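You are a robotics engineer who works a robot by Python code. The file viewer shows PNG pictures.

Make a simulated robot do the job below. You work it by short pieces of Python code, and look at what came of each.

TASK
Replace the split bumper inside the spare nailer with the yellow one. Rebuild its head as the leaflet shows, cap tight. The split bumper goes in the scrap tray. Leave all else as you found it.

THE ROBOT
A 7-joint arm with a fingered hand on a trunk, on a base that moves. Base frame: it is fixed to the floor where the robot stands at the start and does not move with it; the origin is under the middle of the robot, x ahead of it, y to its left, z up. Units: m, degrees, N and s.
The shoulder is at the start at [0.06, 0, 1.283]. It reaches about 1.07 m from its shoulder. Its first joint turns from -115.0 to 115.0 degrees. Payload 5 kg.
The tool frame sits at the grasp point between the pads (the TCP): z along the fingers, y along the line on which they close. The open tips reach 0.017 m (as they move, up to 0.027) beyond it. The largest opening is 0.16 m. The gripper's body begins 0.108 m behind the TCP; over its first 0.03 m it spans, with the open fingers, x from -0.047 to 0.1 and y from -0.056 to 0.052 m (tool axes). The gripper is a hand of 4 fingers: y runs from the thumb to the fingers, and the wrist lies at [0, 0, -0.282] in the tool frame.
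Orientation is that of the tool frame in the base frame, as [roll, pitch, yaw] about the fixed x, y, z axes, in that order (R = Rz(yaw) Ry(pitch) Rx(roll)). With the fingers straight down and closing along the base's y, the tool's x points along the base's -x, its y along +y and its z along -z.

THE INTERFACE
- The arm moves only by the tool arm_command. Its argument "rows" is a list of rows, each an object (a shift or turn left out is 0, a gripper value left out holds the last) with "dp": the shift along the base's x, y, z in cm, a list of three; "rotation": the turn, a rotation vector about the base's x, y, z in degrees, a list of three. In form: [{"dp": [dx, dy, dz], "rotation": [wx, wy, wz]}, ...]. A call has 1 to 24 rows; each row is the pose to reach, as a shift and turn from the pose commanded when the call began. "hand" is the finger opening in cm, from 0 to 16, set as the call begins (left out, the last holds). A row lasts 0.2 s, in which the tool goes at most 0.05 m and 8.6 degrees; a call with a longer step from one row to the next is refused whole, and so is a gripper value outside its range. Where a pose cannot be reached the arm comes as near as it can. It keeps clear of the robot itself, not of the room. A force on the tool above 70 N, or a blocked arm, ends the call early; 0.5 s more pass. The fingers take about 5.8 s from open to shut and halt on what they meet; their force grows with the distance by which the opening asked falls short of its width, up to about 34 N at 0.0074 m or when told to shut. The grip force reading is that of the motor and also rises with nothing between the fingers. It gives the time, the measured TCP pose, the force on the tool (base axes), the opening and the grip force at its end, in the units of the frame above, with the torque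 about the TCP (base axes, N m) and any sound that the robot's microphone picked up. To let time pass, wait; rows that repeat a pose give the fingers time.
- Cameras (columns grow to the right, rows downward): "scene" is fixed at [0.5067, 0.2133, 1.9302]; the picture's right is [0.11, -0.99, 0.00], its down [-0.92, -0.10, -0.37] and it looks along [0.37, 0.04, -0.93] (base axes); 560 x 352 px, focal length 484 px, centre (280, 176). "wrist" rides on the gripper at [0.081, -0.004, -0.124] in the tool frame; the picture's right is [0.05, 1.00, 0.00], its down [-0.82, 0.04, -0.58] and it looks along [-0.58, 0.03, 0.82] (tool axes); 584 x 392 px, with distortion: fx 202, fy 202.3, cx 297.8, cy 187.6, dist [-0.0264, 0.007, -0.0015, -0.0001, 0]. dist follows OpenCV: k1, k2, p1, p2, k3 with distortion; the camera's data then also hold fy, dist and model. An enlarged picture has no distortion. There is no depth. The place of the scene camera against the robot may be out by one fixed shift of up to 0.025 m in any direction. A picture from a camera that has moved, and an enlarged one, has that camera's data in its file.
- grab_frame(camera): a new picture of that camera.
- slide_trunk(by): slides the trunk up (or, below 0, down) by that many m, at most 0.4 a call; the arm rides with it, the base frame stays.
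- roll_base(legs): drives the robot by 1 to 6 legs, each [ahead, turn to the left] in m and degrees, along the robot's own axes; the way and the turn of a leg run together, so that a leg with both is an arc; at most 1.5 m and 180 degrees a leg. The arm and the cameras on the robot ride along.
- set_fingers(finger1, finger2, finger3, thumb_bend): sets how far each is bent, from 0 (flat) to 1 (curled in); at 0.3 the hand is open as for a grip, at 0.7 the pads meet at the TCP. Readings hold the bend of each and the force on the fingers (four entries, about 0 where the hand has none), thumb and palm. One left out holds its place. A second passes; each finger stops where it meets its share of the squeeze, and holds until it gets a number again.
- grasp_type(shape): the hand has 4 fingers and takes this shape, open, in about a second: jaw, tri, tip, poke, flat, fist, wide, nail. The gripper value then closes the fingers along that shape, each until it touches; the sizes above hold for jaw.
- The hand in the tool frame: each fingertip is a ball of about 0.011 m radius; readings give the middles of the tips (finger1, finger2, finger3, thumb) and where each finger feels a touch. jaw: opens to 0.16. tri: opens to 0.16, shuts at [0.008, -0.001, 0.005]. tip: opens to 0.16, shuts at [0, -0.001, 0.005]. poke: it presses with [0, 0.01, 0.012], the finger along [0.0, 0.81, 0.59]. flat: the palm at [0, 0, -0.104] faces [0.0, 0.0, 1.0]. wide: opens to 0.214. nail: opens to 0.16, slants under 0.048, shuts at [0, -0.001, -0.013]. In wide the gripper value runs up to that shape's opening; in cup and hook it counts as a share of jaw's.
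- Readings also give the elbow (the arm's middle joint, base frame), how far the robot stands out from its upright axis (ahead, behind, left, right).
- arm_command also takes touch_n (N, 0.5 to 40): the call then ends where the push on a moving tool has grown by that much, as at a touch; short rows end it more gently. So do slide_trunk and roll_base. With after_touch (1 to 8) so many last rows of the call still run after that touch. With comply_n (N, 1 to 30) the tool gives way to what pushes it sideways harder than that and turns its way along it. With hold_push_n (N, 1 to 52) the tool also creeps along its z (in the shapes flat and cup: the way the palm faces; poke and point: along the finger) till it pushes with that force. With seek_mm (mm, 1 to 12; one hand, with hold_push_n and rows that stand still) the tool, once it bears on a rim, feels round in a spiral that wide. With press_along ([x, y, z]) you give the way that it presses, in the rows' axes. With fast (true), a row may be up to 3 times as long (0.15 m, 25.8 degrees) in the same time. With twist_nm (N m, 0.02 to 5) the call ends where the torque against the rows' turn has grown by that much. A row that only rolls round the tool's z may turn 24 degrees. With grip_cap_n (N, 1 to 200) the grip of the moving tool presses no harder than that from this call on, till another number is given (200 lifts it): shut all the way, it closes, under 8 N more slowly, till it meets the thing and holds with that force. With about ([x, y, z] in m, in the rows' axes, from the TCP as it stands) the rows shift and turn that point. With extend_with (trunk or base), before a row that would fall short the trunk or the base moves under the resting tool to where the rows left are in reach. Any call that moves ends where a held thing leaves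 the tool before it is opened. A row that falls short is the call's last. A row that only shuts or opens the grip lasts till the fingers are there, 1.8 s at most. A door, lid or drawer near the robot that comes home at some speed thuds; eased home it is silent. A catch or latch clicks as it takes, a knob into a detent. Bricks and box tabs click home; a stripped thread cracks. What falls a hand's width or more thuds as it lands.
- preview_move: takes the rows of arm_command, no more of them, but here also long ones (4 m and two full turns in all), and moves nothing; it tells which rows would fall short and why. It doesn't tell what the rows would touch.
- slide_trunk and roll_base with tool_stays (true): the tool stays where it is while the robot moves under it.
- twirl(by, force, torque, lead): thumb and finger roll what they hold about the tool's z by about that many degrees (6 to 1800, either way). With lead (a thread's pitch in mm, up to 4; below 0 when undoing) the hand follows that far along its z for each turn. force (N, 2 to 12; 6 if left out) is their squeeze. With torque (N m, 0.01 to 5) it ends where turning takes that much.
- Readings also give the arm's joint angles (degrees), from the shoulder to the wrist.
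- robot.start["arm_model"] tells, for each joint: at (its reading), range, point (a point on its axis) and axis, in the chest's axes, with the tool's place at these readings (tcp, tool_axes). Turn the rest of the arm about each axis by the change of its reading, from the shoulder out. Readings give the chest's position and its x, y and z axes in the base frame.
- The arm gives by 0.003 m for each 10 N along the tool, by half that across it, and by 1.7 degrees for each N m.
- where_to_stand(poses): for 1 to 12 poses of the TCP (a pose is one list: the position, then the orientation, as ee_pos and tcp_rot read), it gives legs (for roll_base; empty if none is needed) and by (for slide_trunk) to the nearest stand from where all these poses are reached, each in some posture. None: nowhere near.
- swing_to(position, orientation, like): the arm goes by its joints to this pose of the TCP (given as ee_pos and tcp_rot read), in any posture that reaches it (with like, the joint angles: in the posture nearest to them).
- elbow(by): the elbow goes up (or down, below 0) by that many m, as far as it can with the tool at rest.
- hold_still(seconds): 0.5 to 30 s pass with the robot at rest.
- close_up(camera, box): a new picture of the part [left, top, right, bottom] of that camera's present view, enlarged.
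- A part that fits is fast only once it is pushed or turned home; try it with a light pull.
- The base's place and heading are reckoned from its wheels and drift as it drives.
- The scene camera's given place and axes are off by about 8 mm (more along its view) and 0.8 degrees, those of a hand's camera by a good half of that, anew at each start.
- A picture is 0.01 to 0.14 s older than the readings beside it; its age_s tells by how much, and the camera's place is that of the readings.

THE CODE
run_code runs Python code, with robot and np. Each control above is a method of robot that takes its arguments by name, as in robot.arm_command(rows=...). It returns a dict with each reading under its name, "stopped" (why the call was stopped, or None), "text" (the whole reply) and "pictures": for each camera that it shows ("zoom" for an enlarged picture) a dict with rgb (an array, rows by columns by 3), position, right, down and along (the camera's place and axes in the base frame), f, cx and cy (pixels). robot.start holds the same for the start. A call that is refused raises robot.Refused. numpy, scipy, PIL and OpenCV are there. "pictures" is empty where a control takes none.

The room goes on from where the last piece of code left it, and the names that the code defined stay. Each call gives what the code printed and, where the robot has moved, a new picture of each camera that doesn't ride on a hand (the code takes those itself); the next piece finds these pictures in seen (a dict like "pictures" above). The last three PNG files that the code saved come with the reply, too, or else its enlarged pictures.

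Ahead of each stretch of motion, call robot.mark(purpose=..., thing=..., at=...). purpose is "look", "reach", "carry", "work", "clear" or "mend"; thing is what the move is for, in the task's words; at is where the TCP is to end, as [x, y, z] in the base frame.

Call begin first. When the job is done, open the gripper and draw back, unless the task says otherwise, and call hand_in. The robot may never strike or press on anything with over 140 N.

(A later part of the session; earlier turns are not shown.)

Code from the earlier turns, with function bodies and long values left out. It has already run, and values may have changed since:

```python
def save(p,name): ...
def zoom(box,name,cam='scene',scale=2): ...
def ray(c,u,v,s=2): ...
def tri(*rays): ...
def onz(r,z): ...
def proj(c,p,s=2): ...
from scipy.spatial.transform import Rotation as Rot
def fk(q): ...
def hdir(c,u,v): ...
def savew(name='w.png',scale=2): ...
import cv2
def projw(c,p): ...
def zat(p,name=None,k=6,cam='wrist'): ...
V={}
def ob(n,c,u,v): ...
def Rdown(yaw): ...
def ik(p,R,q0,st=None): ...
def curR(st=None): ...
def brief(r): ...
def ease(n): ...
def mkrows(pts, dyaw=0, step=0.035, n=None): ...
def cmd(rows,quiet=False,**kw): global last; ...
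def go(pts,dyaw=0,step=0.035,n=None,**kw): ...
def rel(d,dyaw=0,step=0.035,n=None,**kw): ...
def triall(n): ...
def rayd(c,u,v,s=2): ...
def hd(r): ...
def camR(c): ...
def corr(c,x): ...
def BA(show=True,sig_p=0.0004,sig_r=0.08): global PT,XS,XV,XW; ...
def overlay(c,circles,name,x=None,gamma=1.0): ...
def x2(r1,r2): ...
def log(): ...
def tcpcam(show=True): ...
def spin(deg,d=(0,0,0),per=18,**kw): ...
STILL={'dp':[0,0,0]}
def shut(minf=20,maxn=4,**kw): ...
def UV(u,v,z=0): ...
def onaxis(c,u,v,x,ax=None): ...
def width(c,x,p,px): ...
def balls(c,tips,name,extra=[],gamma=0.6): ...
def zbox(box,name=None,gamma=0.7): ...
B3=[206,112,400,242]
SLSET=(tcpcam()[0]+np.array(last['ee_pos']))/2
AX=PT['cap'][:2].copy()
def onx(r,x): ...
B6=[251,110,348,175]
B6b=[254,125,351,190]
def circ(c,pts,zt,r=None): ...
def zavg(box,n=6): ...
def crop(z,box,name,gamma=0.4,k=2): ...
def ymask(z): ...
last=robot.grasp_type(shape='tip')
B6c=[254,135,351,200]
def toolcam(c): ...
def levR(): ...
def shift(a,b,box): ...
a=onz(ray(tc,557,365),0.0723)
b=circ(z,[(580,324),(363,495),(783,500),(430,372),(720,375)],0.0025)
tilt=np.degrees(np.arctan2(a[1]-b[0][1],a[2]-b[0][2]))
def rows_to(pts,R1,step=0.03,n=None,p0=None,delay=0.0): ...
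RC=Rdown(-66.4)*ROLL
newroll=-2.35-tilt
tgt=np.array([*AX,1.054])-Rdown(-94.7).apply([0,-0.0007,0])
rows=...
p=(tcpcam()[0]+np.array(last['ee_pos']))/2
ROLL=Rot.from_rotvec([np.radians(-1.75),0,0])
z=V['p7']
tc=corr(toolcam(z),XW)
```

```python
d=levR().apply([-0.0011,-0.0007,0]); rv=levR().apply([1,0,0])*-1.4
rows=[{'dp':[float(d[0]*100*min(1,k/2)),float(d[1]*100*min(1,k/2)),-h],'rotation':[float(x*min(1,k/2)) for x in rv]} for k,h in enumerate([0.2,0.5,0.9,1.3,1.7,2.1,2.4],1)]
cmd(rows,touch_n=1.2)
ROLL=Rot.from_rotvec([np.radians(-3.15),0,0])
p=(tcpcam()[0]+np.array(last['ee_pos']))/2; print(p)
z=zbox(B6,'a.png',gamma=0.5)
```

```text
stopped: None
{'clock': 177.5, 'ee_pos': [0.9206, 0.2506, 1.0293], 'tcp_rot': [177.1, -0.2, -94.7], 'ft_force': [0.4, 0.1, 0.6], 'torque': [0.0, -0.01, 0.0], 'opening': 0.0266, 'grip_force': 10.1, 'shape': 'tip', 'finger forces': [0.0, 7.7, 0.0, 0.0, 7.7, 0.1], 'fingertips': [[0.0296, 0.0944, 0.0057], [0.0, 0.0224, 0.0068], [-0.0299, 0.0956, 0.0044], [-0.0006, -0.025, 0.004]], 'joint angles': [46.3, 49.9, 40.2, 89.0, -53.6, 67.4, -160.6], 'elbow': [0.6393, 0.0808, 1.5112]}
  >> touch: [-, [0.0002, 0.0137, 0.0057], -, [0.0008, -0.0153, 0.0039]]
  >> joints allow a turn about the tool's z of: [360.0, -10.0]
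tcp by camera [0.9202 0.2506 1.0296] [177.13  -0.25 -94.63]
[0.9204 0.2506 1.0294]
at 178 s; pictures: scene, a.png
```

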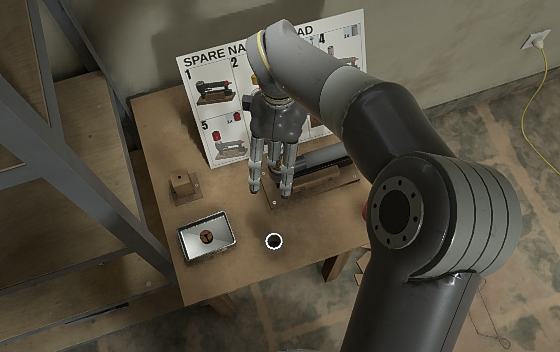

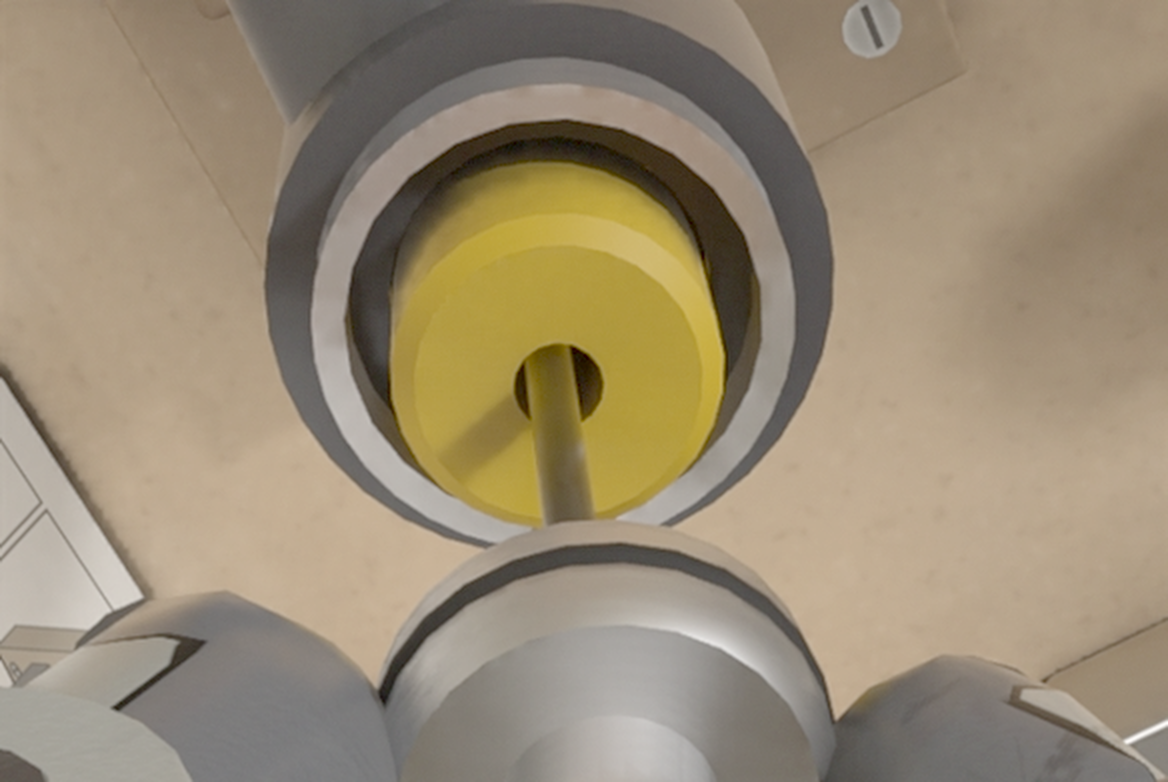

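```python
ROLL=Rot.from_rotvec([np.radians(-2.95),0,0]); tc=corr(toolcam(z),XW)
nk=circ(z,[(311,310),(796,310),(556,84),(390,150),(720,150)],1.0294-0.9437); h=onz(ray(tc,558.5,387),1.0294-0.9563); t=onz(ray(tc,545,329),0.084); print(nk,h,t)
e=nk[0]-t; d=levR().apply([e[0],e[1],0]); print(d)
rel([[d[0],d[1],-0.004],[d[0],d[1],-0.024]],n=10,touch_n=1.2)
p=(tcpcam()[0]+np.array(last['ee_pos']))/2; print(p)
z=zbox(B6,'a.png',gamma=0.5)
```

```text
(array([-0.001 , -0.0001,  0.0857]), 0.02208, np.float64(0.00016)) [-0.001  -0.0002  0.0731] [-0.0001 -0.001   0.084 ]
[-0.0008  0.001   0.    ]
stopped: None
{'clock': 180.0, 'ee_pos': [0.9198, 0.2521, 1.0046], 'tcp_rot': [177.1, -0.2, -94.7], 'ft_force': [0.6, -0.8, -0.3], 'torque': [-0.01, 0.01, -0.01], 'opening': 0.0266, 'grip_force': 9.9, 'shape': 'tip', 'finger forces': [0.0, 8.0, 0.1, 0.1, 8.0, 0.1], 'fingertips': [[0.0296, 0.0944, 0.0057], [0.0008, 0.0219, 0.0051], [-0.0296, 0.0948, 0.0052], [-0.0006, -0.025, 0.004]], 'joint angles': [45.6, 51.9, 39.2, 89.2, -54.1, 65.0, -159.0], 'elbow': [0.6501, 0.0811, 1.4976]}
  >> touch: [-, [-0.0017, 0.0142, 0.005], -, [0.0009, -0.0152, 0.0035]]
  >> joints allow a turn about the tool's z of: [360.0, -20.0]
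tcp by camera [0.9205 0.2517 1.0053] [177.12  -0.17 -94.66]
[0.9201 0.2519 1.0049]
at 180 s; pictures: scene, a.png
```

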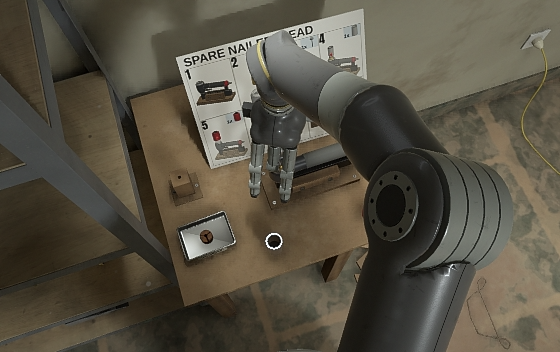

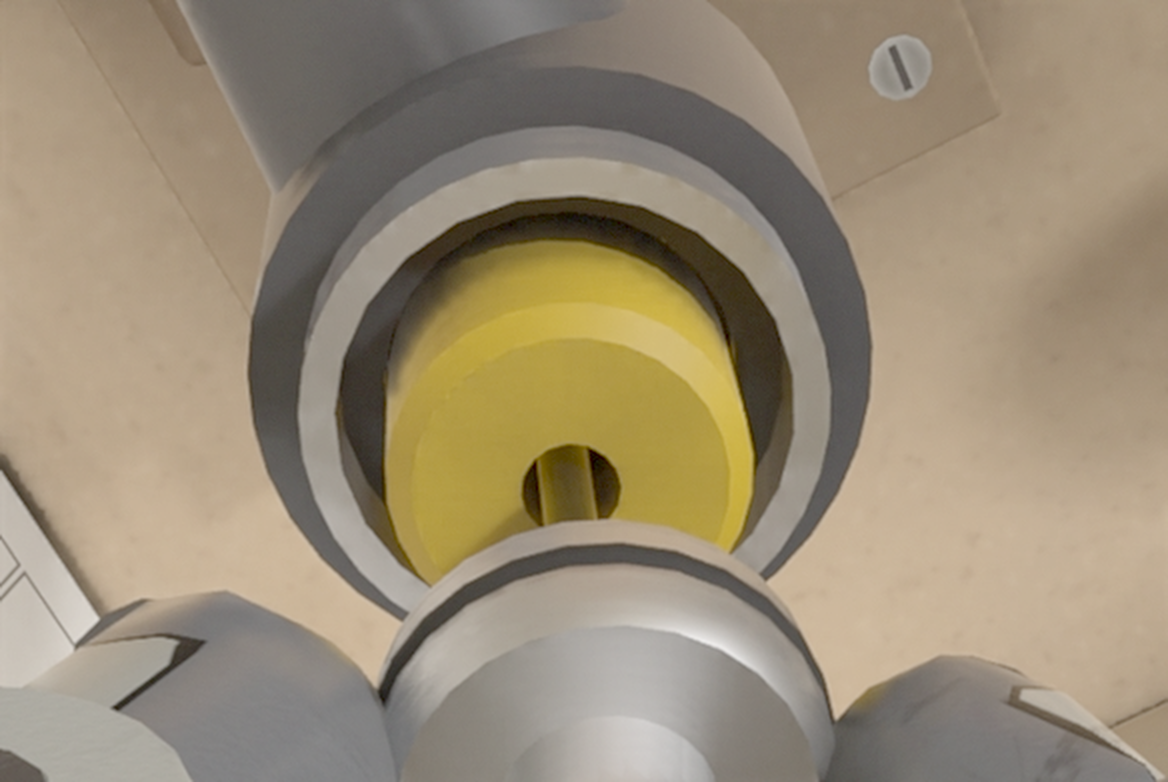

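```python
nk=circ(z,[(299,405),(831,405),(567,157),(385,228),(750,228)],1.0049-0.9437); print(nk)
e=nk[0]-np.array([0.0003,-0.0003,0]); d=levR().apply([e[0],e[1],0]); print(d)
rel([[d[0],d[1],-0.02],[d[0],d[1],-0.039]],n=13,touch_n=2)
p=(tcpcam()[0]+np.array(last['ee_pos']))/2; print(p)
z=zbox(B6b,'a.png',gamma=0.5)
```

```text
(array([ 0.0007, -0.0003,  0.0612]), 0.02192, np.float64(0.00013))
[-0.0001 -0.0004  0.    ]
stopped: stopped in row 13: the force on the tool changed by as much as was asked; the commanded pose now lies on the row's line, as far along as the tool got
{'clock': 183.2, 'ee_pos': [0.9198, 0.2519, 0.9681], 'tcp_rot': [177.1, -0.2, -94.7], 'ft_force': [-0.6, 0.2, 0.8], 'torque': [-0.01, 0.01, 0.0], 'opening': 0.027, 'grip_force': 10.1, 'shape': 'tip', 'finger forces': [0.1, 8.9, 0.1, 0.0, 8.3, 0.1], 'fingertips': [[0.0296, 0.0944, 0.0057], [0.0008, 0.0219, 0.0051], [-0.0296, 0.0948, 0.0052], [-0.0006, -0.025, 0.004]], 'joint angles': [44.6, 55.1, 37.5, 89.1, -55.0, 61.4, -156.8], 'elbow': [0.6619, 0.0825, 1.4793]}
  >> touch: [-, [-0.0003, 0.0141, 0.0059], -, [0.001, -0.0147, 0.0043]]
  >> joints allow a turn about the tool's z of: [360.0, -20.0]
  >> stopped in row 13: the force on the tool changed by as much as was asked; the commanded pose now lies on the row's line, as far along as the tool got
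tcp by camera [0.9201 0.2515 0.9698] [177.1   -0.24 -94.64]
[0.92   0.2517 0.9689]
at 183 s; pictures: scene, a.png
```

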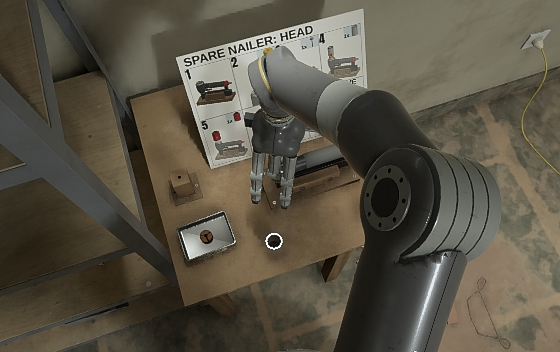

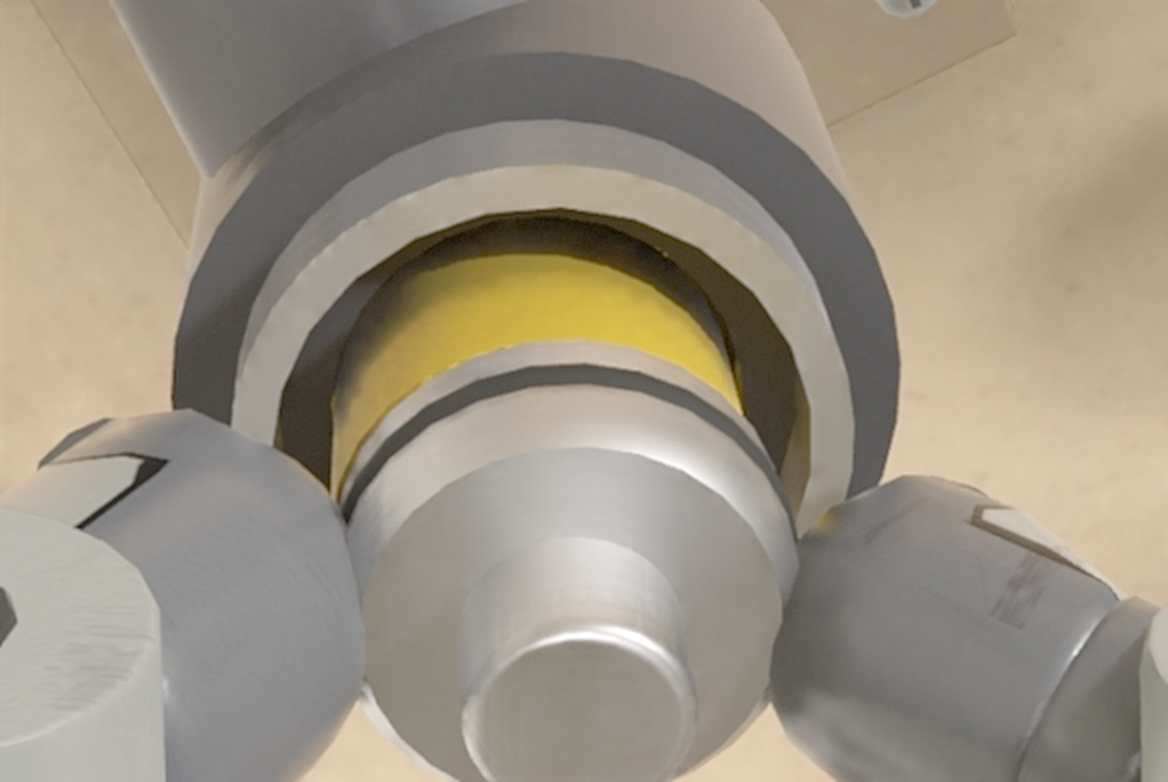

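```python
nk=circ(z,[(232,420),(855,440),(548,165),(350,233),(745,233)],0.9695-0.9437); dc=circ(z,[(580,447),(362,615),(781,620),(430,494),(720,497)],0.0015); print(nk,dc)
e=nk[0]-dc[0]; d=levR().apply([e[0],e[1],0])*0.7; print(d)
cmd([{'dp':[float(d[0]*100),float(d[1]*100),0]}],quiet=True)
robot.mark(purpose='clear',thing='piston with driver',at=[float(AX[0]),float(AX[1]),1.02])
cmd([STILL],hand=5.2,quiet=True)
p=(tcpcam()[0]+np.array(last['ee_pos']))/2; print(p)
z=zbox([254,130,351,195],'a.png',gamma=0.5); V['p_in']=z
zs_=zat([SLSET[0],SLSET[1],0.84],'c.png',k=6,cam='scene')
```

```text
(array([-0.0008, -0.0008,  0.0258]), 0.02213, np.float64(0.00021)) (array([ 0.0006, -0.0005,  0.0015]), 0.01313, np.float64(0.00013))
[ 0.0003  0.001  -0.    ]
tcp by camera [0.9202 0.2516 0.9695] [177.09  -0.24 -94.65]
[0.92   0.2518 0.9687]
at 185 s; pictures: scene, a.png, c.png
```

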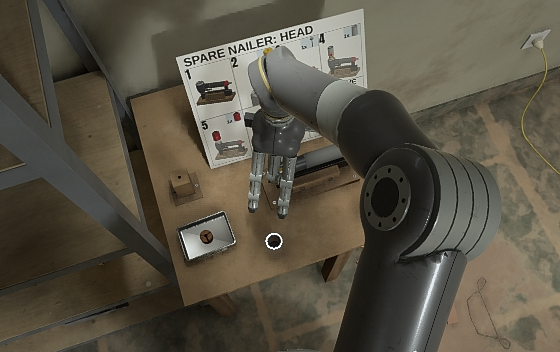

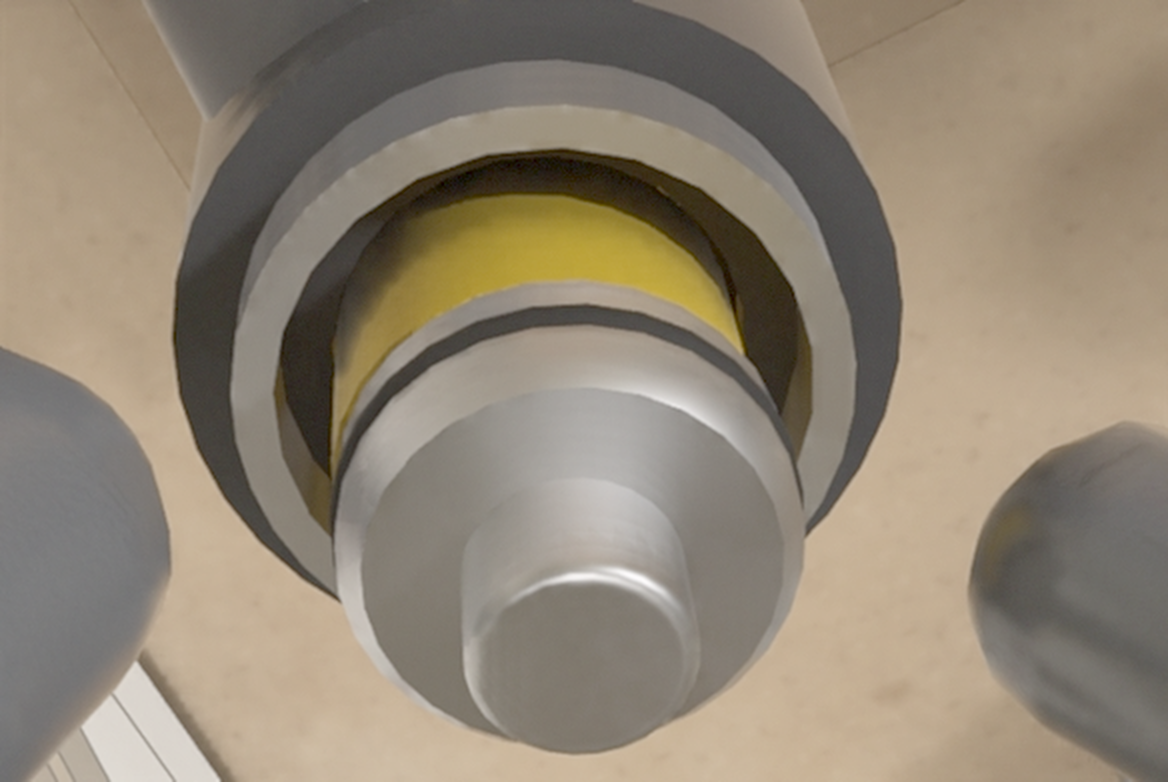

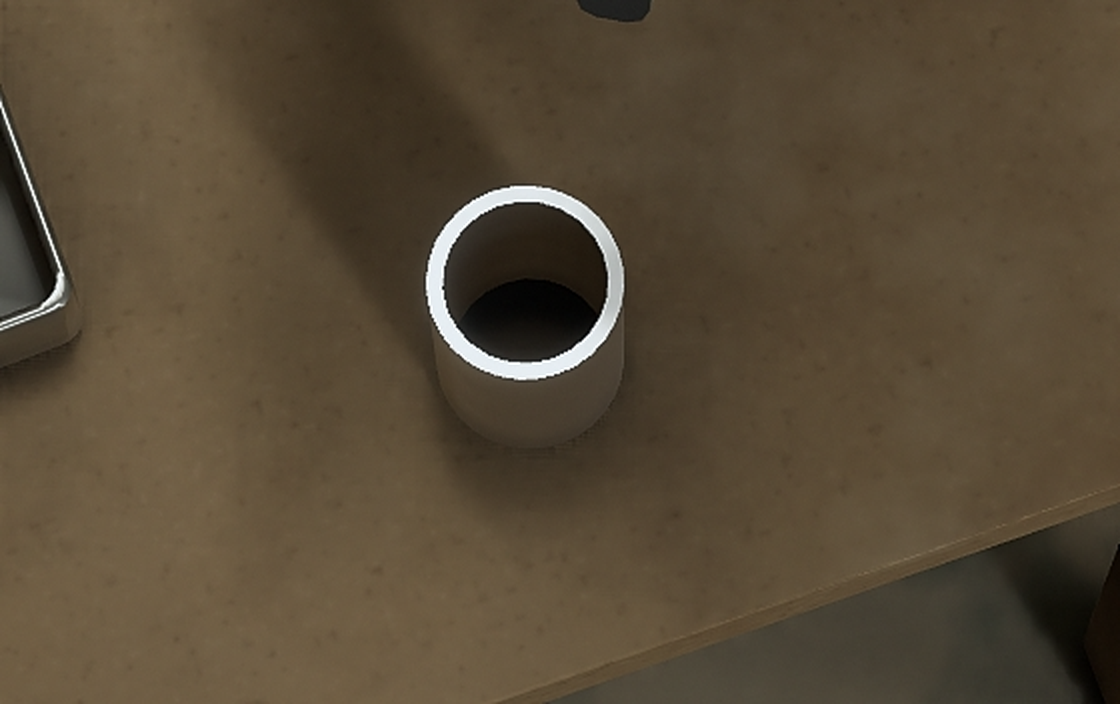

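```python
robot.mark(purpose='reach',thing='sleeve (cylinder)',at=[float(x) for x in SLSET])
RC=Rot.from_euler('xyz',[177.1,-0.15,-94.68],degrees=True); ROLL=Rot.identity()
rows=rows_to([[p[0],p[1],1.018],[0.83,0.25,1.012],[SLSET[0],SLSET[1],0.93],[SLSET[0],SLSET[1],SLSET[2]]],Rdown(-94.7),n=15,p0=p)
cmd(rows)
p=(tcpcam()[0]+np.array(last['ee_pos']))/2; print(p)
z=zbox(B3,'a.png'); V['sl2']=z
zp=zat([*AX,0.96],'c.png',k=6,cam='scene'); V['spis2']=zp
```

```text
stopped: None
{'clock': 188.5, 'ee_pos': [0.7682, 0.2501, 0.8469], 'tcp_rot': [179.7, 0.3, -94.9], 'ft_force': [-0.3, 1.0, 0.4], 'torque': [-0.02, -0.02, -0.04], 'opening': 0.0517, 'grip_force': 0.0, 'shape': 'tip', 'finger forces': [0.0, 0.0, 0.0, 0.0, 0.0, 0.1], 'fingertips': [[0.0299, 0.125, -0.0151], [-0.0003, 0.0356, 0.0059], [-0.0293, 0.1251, -0.015], [0.0007, -0.0383, 0.0051]], 'joint angles': [37.9, 53.8, 24.3, 116.9, -65.7, 26.2, -119.1], 'elbow': [0.6633, 0.1124, 1.4838]}
  >> joints allow a turn about the tool's z of: [360.0, -60.0]
tcp by camera [0.7683 0.2501 0.8464] [179.73   0.05 -94.89]
[0.7683 0.2501 0.8466]
at 189 s; pictures: scene, a.png, c.png
```

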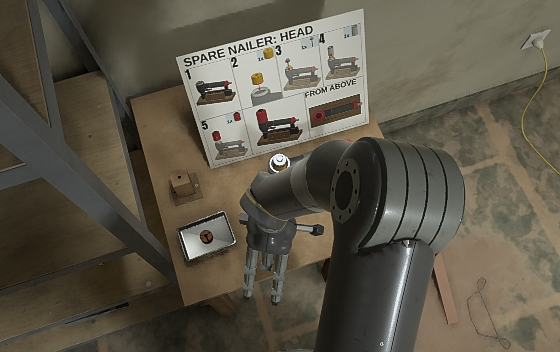

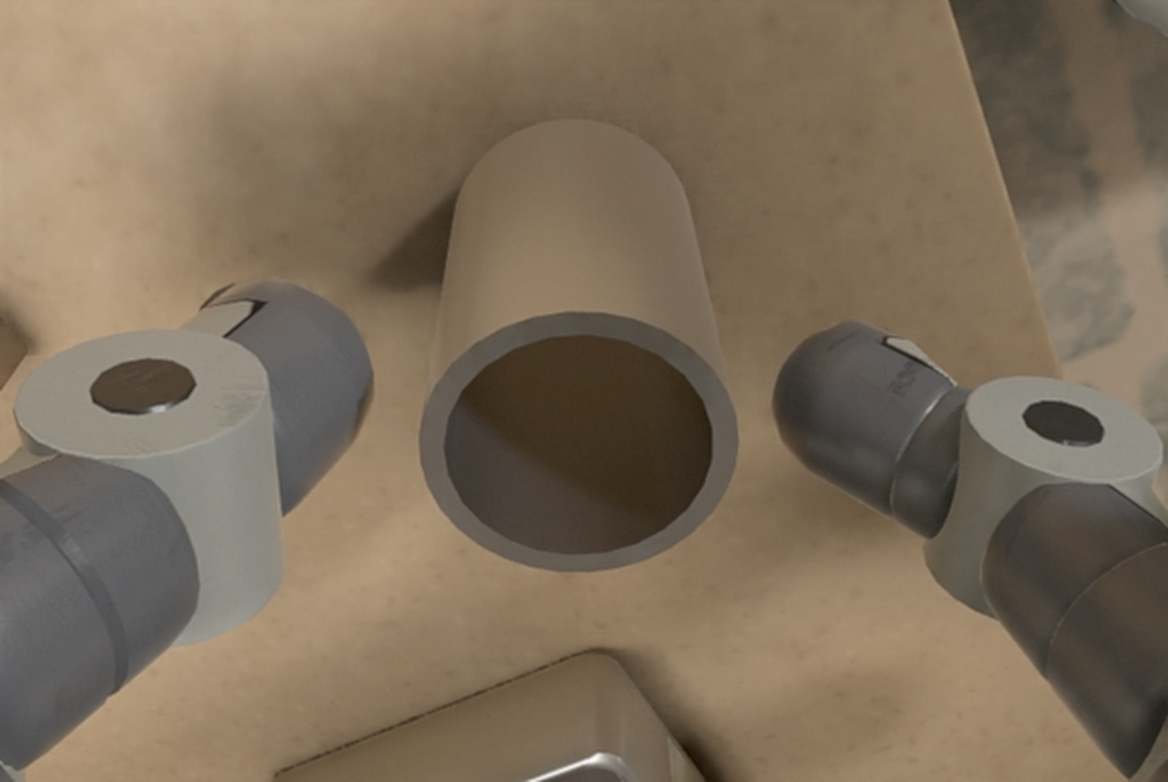

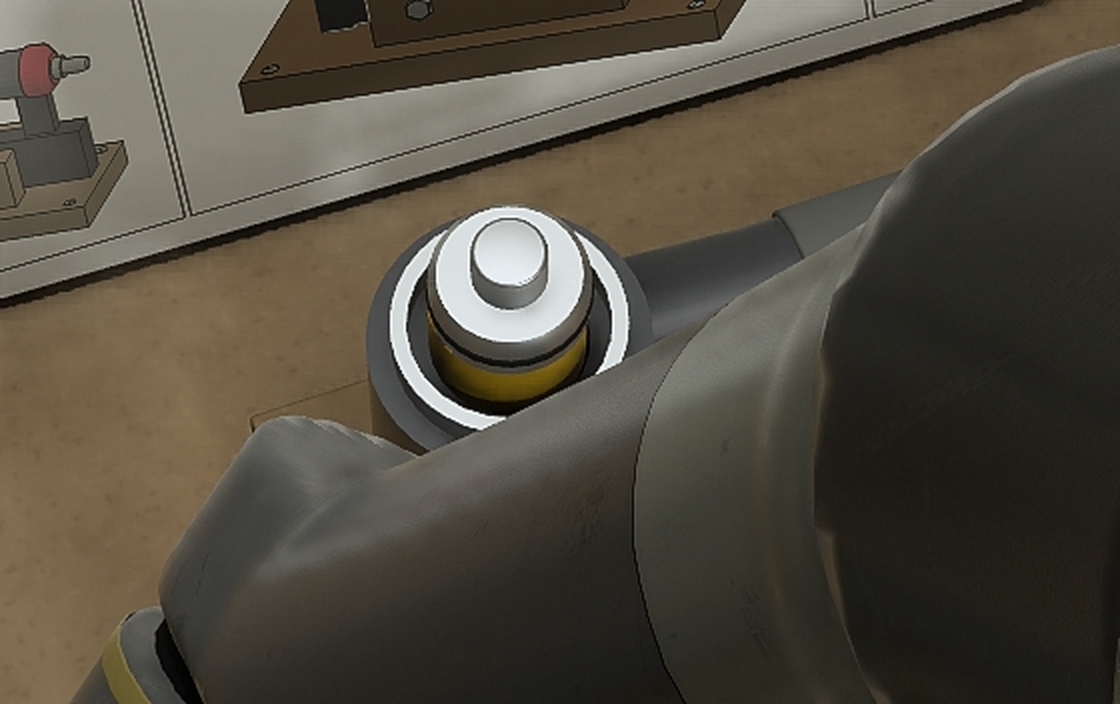

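```python
d=levR().apply([0.0011,0.0003,0])
cmd([{'dp':[float(d[0]*100),float(d[1]*100),0]}]*2,hand=4.4,quiet=True)
shut(minf=8,grip_cap_n=14)
p=(tcpcam()[0]+np.array(last['ee_pos']))/2; SLG2=p.copy()
V['sl3']=zbox(B3,'b.png')
robot.mark(purpose='carry',thing='sleeve (cylinder)',at=[float(AX[0]),float(AX[1]),0.983])
tgt=np.array([AX[0]-0.0013,AX[1]+0.0003,1.032])
cmd(mkrows(np.array([[p[0],p[1],0.96],[0.83,0.25,1.05],[tgt[0],tgt[1],1.055],tgt])-p,0,0.026))
p=(tcpcam()[0]+np.array(last['ee_pos']))/2; print(p)
V['sl4']=zbox(B3,'c.png')
B6d=[251,105,348,170]
V['sl4z']=zbox(B6d,'a.png',gamma=0.55)
```

```text
190.7 0.0322 14.1 [0.0, 13.0, 0.0, 0.2, 13.0, 0.0]
stopped: None
{'clock': 190.7, 'ee_pos': [0.7697, 0.249, 0.8459], 'tcp_rot': [179.8, 0.0, -94.8], 'ft_force': [-0.2, -0.2, 0.2], 'torque': [-0.01, 0.0, 0.0], 'opening': 0.0322, 'grip_force': 14.1, 'shape': 'tip', 'finger forces': [0.0, 13.0, 0.0, 0.2, 13.0, 0.0], 'fingertips': [[0.03, 0.1075, -0.001], [0.0004, 0.0262, 0.006], [-0.0307, 0.1106, -0.0035], [0.0005, -0.0284, 0.0042]], 'joint angles': [37.9, 53.8, 24.2, 116.9, -65.8, 26.1, -119.1], 'elbow': [0.6662, 0.1118, 1.482]}
  >> mean force: [0.0, 0.12, 0.11]
  >> touch: [-, [0.0014, 0.0177, 0.0064], -, [0.0017, -0.0176, 0.0044]]
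  >> joints allow a turn about the tool's z of: [360.0, -60.0]
tcp by camera [0.769  0.2494 0.8462] [179.83   0.08 -94.81]
stopped: None
{'clock': 194.4, 'ee_pos': [0.9201, 0.2501, 1.0333], 'tcp_rot': [179.8, 0.0, -94.8], 'ft_force': [0.3, -0.4, -1.2], 'torque': [0.01, 0.03, 0.03], 'opening': 0.0322, 'grip_force': 14.2, 'shape': 'tip', 'finger forces': [0.0, 12.9, 0.0, 0.1, 12.9, 0.0], 'fingertips': [[0.0303, 0.1021, 0.0015], [0.0004, 0.0262, 0.006], [-0.0296, 0.0997, 0.0028], [0.0005, -0.0284, 0.0042]], 'joint angles': [46.5, 47.7, 39.6, 92.1, -52.6, 62.9, -158.0], 'elbow': [0.6322, 0.0819, 1.5207]}
  >> touch: [-, [0.0026, 0.0182, 0.0055], -, [0.0021, -0.0182, 0.0041]]
  >> joints allow a turn about the tool's z of: [360.0, -20.0]
tcp by camera [0.9196 0.2517 1.0338] [179.69   0.16 -94.77]
[0.9198 0.2509 1.0335]
at 194 s; pictures: scene, b.png, c.png, a.png
```

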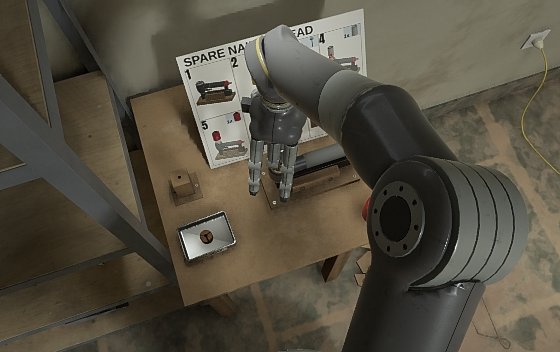

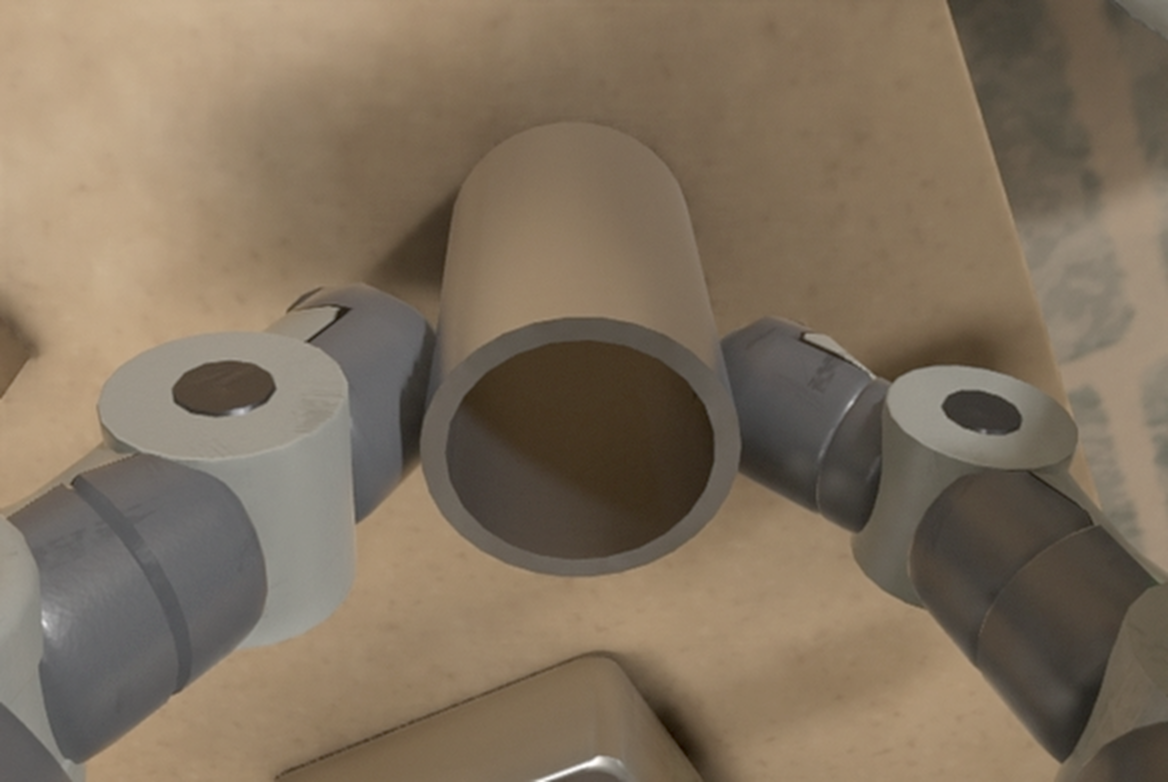

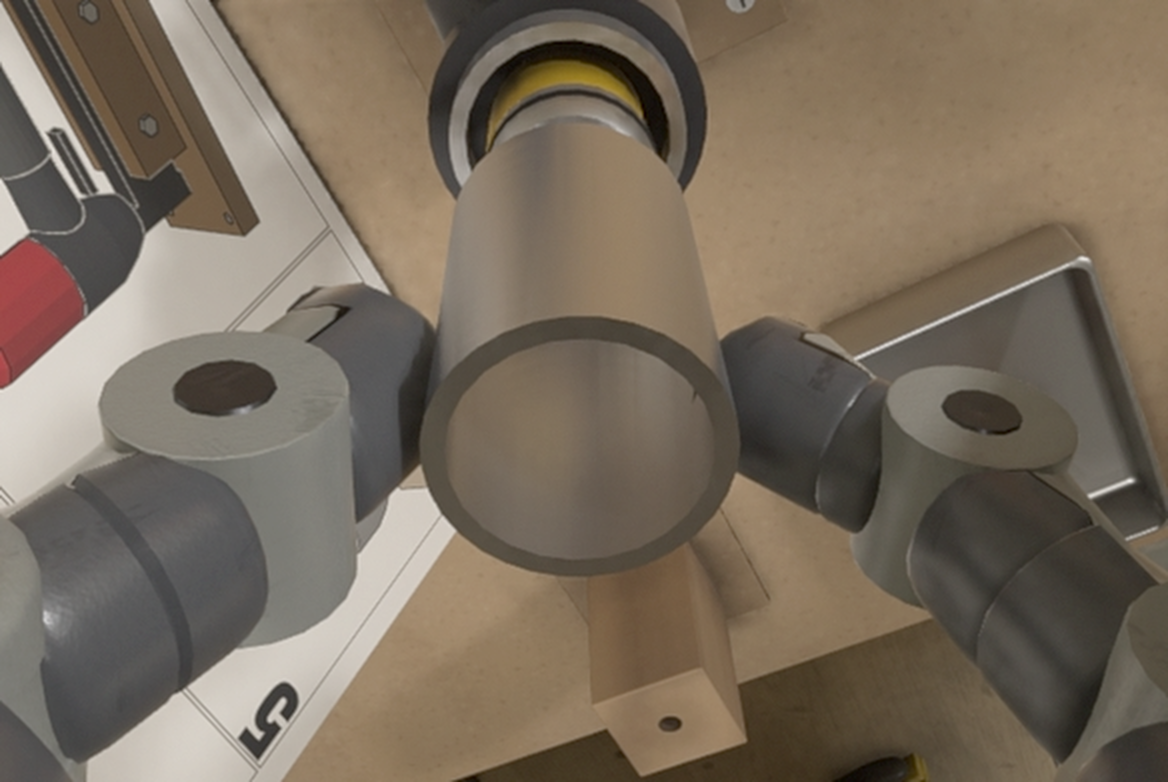

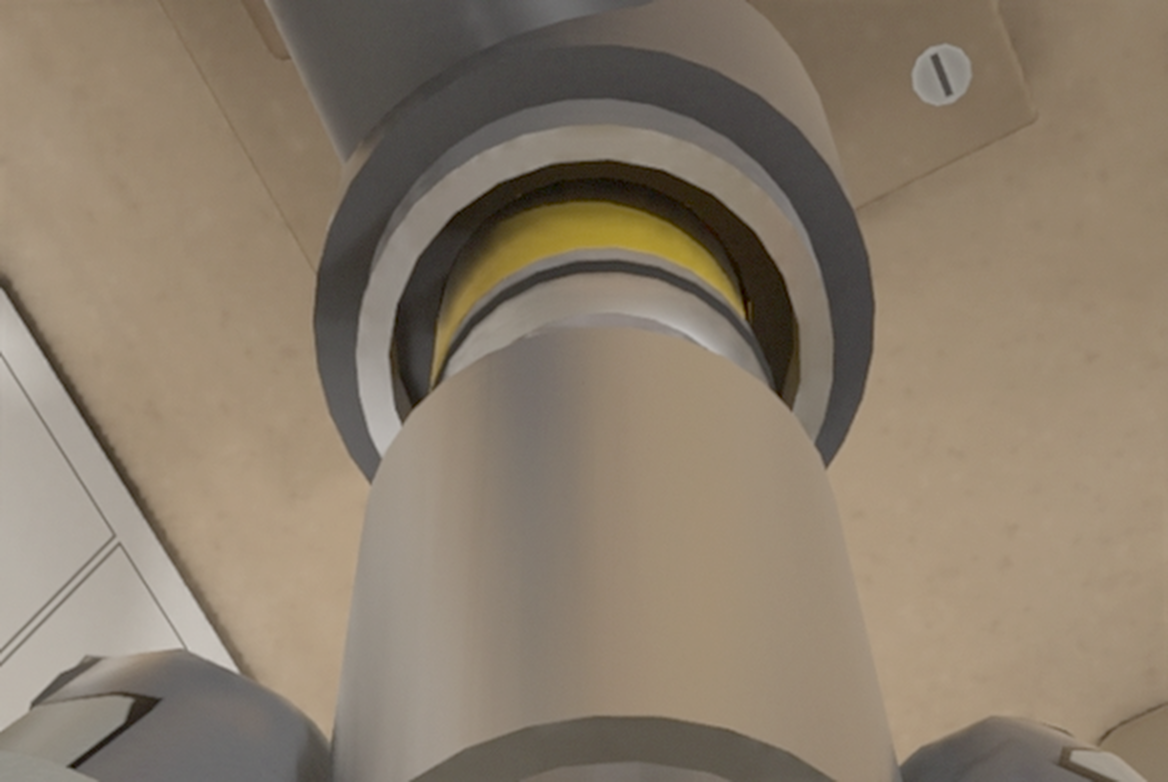

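```python
z=V['sl4z']; ROLL=Rot.from_rotvec([np.radians(-0.25),0,0])
nk=circ(z,[(356,345),(834,345),(597,124),(440,185),(752,184)],1.0335-0.9437); print('neck',nk)
SB=[(600,327),(440,385),(770,387),(405,425),(800,422),(382,460),(826,465),(500,347),(700,345)]
for zt in (0.045,0.046,0.047): print('sleeve bottom',circ(z,SB,zt))
for zt in (-0.010,-0.011,-0.012): print('top',circ(V['sl4'],[(420,445),(741,445),(580,316),(580,576)],zt))
print('piston',circ(z,[(600,248),(470,315),(730,302),(520,272),(680,266)],1.0335-0.9563))
ROLL=Rot.identity()
print('first: top',circ(V['sl_grip'],[(416,450),(735,450),(576,321),(576,578)],-0.011),'neck',circ(V['sl_grip'],[(427,260),(720,260),(573,126),(478,165),(668,163)],0.9826-0.9437))
print('first: bottom',circ(V['sl_up'],[(574,128),(490,160),(660,162),(467,182),(680,187)],0.046))
```

```text
neck (array([-0.0004, -0.0003,  0.0898]), 0.02209, np.float64(0.00021))
sleeve bottom (array([ 0.0015, -0.0003,  0.045 ]), 0.01845, np.float64(0.0001))
sleeve bottom (array([ 0.0011, -0.0003,  0.046 ]), 0.01855, np.float64(0.0001))
sleeve bottom (array([ 0.0006, -0.0003,  0.047 ]), 0.01866, np.float64(0.0001))
top (array([-0.0006,  0.0002, -0.01  ]), 0.01886, np.float64(0.0001))
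top (array([ 0.0001,  0.0001, -0.011 ]), 0.0187, np.float64(0.0001))
top (array([ 0.0008,  0.0001, -0.012 ]), 0.01854, np.float64(0.0001))
piston (array([0.0005, 0.0003, 0.0772]), 0.01463, np.float64(6e-05))
first: top (array([-0.0004, -0.0004, -0.011 ]), 0.01858, np.float64(0.00013)) neck (array([-0.0009, -0.0001,  0.0389]), 0.02209, np.float64(0.00048))
first: bottom (array([-0.0005, -0.0003,  0.046 ]), 0.01915, np.float64(0.00022))
at 194 s; pictures: none, as the robot has not moved
```

```python
ROLL=Rot.from_rotvec([np.radians(-0.25),0,0])
d=levR().apply([-0.0012,0.0001,0])
rel([[d[0],d[1],-0.008],[d[0],d[1],-0.037]],n=11,touch_n=2.5)
p=(tcpcam()[0]+np.array(last['ee_pos']))/2; print(p)
z=zbox(B6d,'a.png',gamma=0.55)
```

```text
stopped: stopped in row 10: the force on the tool changed by as much as was asked; the commanded pose now lies on the row's line, as far along as the tool got
{'clock': 196.9, 'ee_pos': [0.9188, 0.2513, 1.0005], 'tcp_rot': [179.8, 0.0, -94.8], 'ft_force': [0.4, -0.2, 1.2], 'torque': [-0.04, -0.01, 0.0], 'opening': 0.0319, 'grip_force': 14.0, 'shape': 'tip', 'finger forces': [0.0, 13.2, 0.0, 0.0, 13.2, 0.0], 'fingertips': [[0.0303, 0.1021, 0.0015], [0.0004, 0.0262, 0.006], [-0.0296, 0.0997, 0.0028], [0.0005, -0.0284, 0.0042]], 'joint angles': [46.2, 50.6, 39.0, 92.6, -54.5, 59.8, -155.2], 'elbow': [0.6401, 0.0777, 1.5052]}
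  >> touch: [-, [0.0018, 0.0183, 0.0061], -, [0.0019, -0.0182, 0.0039]]
  >> joints allow a turn about the tool's z of: [360.0, -20.0]
  >> stopped in row 10: the force on the tool changed by as much as was asked; the commanded pose now lies on the row's line, as far along as the tool got
tcp by camera [0.9193 0.2523 1.0023] [179.69   0.07 -94.86]
[0.919  0.2518 1.0014]
at 197 s; pictures: scene, a.png
```

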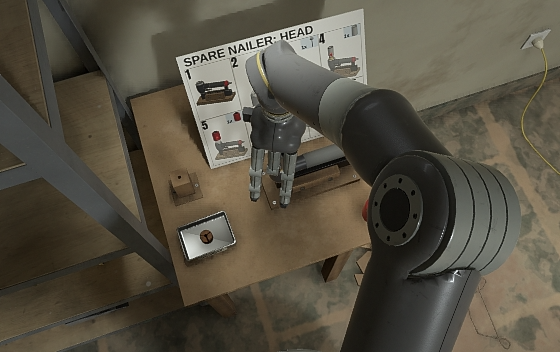

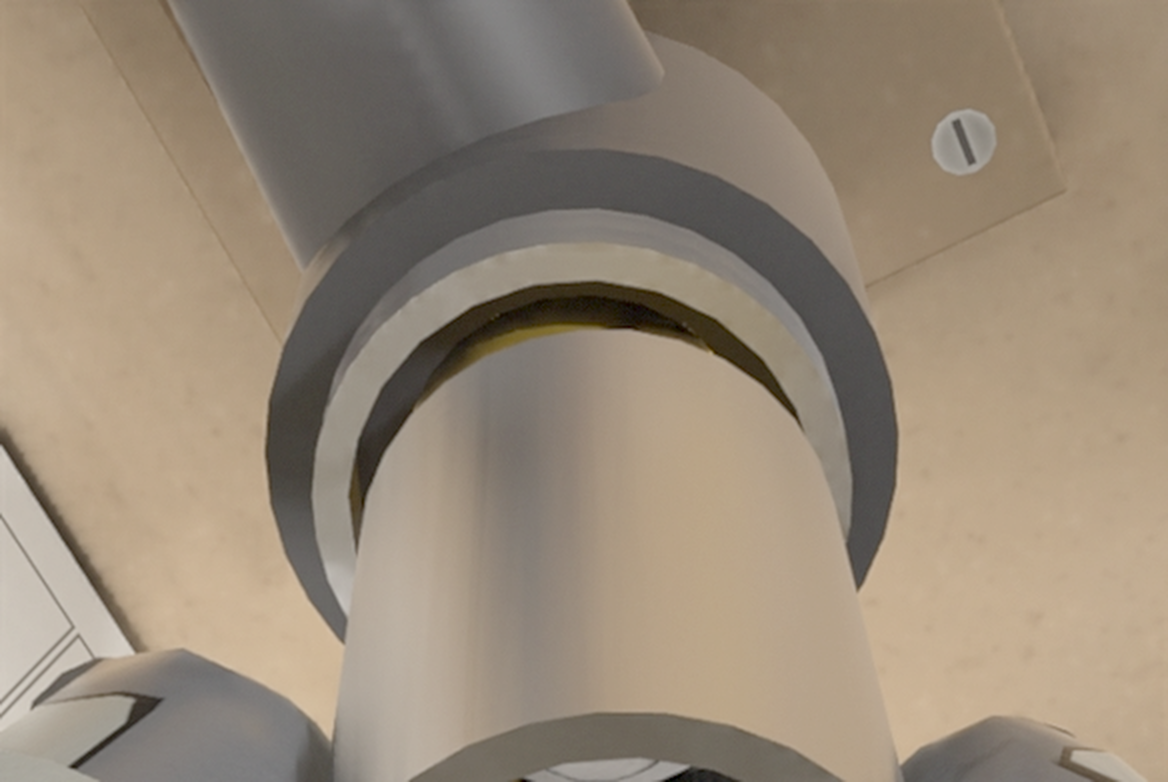

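```python
nk=circ(z,[(312,490),(852,500),(585,242),(410,304),(760,303)],1.0018-0.9437); sb=circ(z,[(600,327),(440,385),(770,387),(405,425),(800,422)],0.046); print(nk,sb)
e=nk[0]-sb[0]; d=levR().apply([e[0],e[1],0]); print(e,d)
rel([d[0],d[1],0.0002],n=3)
p=(tcpcam()[0]+np.array(last['ee_pos']))/2; print(p)
z=zbox(B6d,'a.png',gamma=0.55)
```

```text
(array([-0.0003, -0.0017,  0.0581]), 0.02205, np.float64(0.00013)) (array([ 0.0011, -0.0003,  0.046 ]), 0.01847, np.float64(7e-05))
[-0.0015 -0.0014  0.0121] [ 0.0015  0.0014 -0.    ]
stopped: None
{'clock': 198.0, 'ee_pos': [0.9214, 0.253, 1.0037], 'tcp_rot': [179.8, 0.0, -94.8], 'ft_force': [0.4, 0.0, -0.4], 'torque': [0.02, -0.02, 0.02], 'opening': 0.0319, 'grip_force': 14.2, 'shape': 'tip', 'finger forces': [0.0, 13.1, 0.0, 0.1, 13.1, 0.0], 'fingertips': [[0.0303, 0.1021, 0.0015], [0.0004, 0.0262, 0.006], [-0.0296, 0.0997, 0.0028], [0.0005, -0.0284, 0.0042]], 'joint angles': [45.9, 50.7, 39.0, 92.1, -54.5, 60.2, -155.4], 'elbow': [0.6444, 0.0817, 1.5056]}
  >> touch: [-, [0.0018, 0.0182, 0.0059], -, [0.0019, -0.0183, 0.0038]]
  >> joints allow a turn about the tool's z of: [360.0, -20.0]
tcp by camera [0.9202 0.2527 1.0026] [179.71   0.1  -94.86]
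[0.9208 0.2528 1.0031]
at 198 s; pictures: scene, a.png
```

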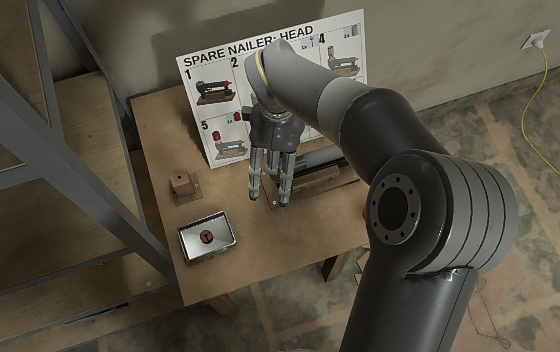

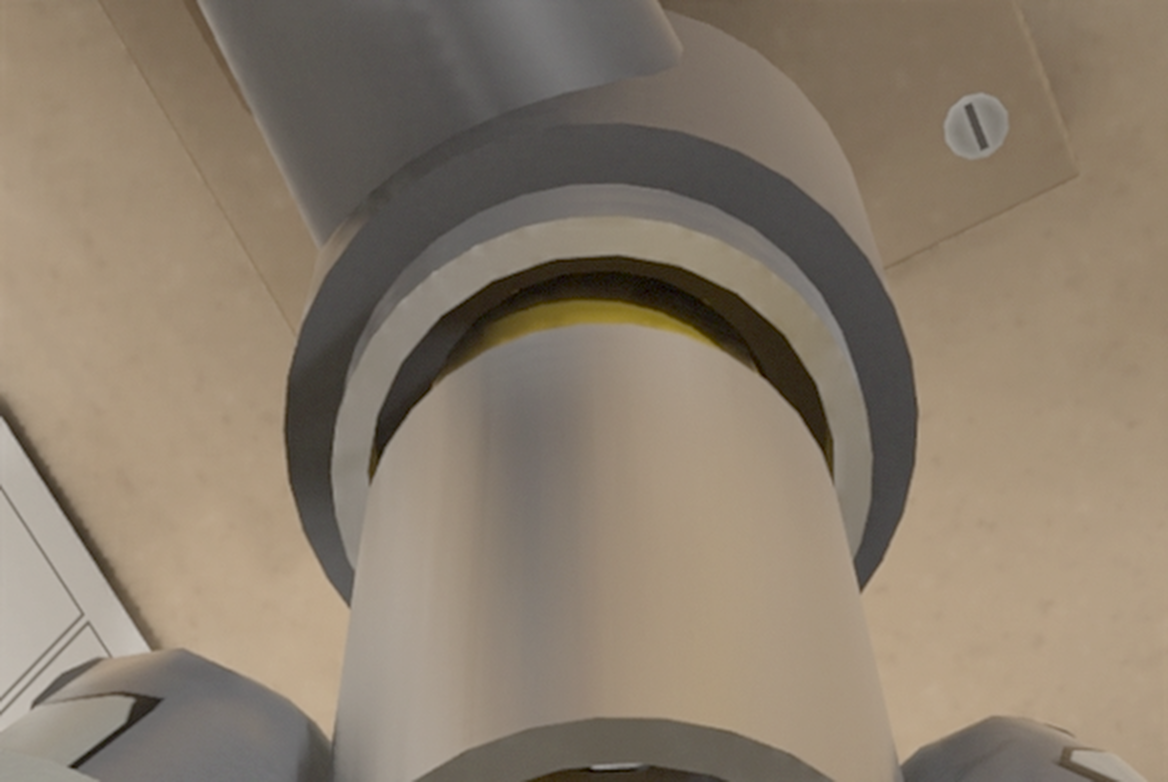

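```python
nk=circ(z,[(332,465),(873,475),(605,216),(430,276),(780,277)],1.003-0.9437); sb=circ(z,[(600,323),(440,381),(770,383),(405,421),(800,418)],0.046); print(nk,sb)
rel([0.0003,0,-0.025],n=10,touch_n=3)
p=(tcpcam()[0]+np.array(last['ee_pos']))/2; print(p)
z=zbox(B6d,'a.png',gamma=0.55)
z3_=zbox(B3,'b.png')
```

```text
(array([ 0.0014, -0.0001,  0.0593]), 0.02211, np.float64(1e-05)) (array([ 0.0015, -0.0003,  0.046 ]), 0.01846, np.float64(7e-05))
stopped: stopped in row 7: the force on the tool changed by as much as was asked; the commanded pose now lies on the row's line, as far along as the tool got
{'clock': 199.8, 'ee_pos': [0.9217, 0.2528, 0.9886], 'tcp_rot': [179.8, 0.0, -94.8], 'ft_force': [-0.2, 0.3, -0.2], 'torque': [0.01, -0.01, 0.01], 'opening': 0.0318, 'grip_force': 13.9, 'shape': 'tip', 'finger forces': [0.1, 13.4, 0.1, 0.0, 13.2, 0.0], 'fingertips': [[0.0303, 0.1021, 0.0015], [0.0004, 0.0262, 0.006], [-0.0296, 0.0997, 0.0028], [0.0005, -0.0284, 0.0042]], 'joint angles': [45.5, 52.0, 38.3, 91.9, -54.8, 58.9, -154.5], 'elbow': [0.6494, 0.0815, 1.4974]}
  >> touch: [-, [0.0015, 0.0176, 0.0065], -, [0.0027, -0.0177, 0.005]]
  >> joints allow a turn about the tool's z of: [360.0, -20.0]
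  >> stopped in row 7: the force on the tool changed by as much as was asked; the commanded pose now lies on the row's line, as far along as the tool got
tcp by camera [0.9205 0.2522 0.9884] [179.77   0.12 -94.73]
[0.9211 0.2525 0.9885]
at 200 s; pictures: scene, a.png, b.png
```

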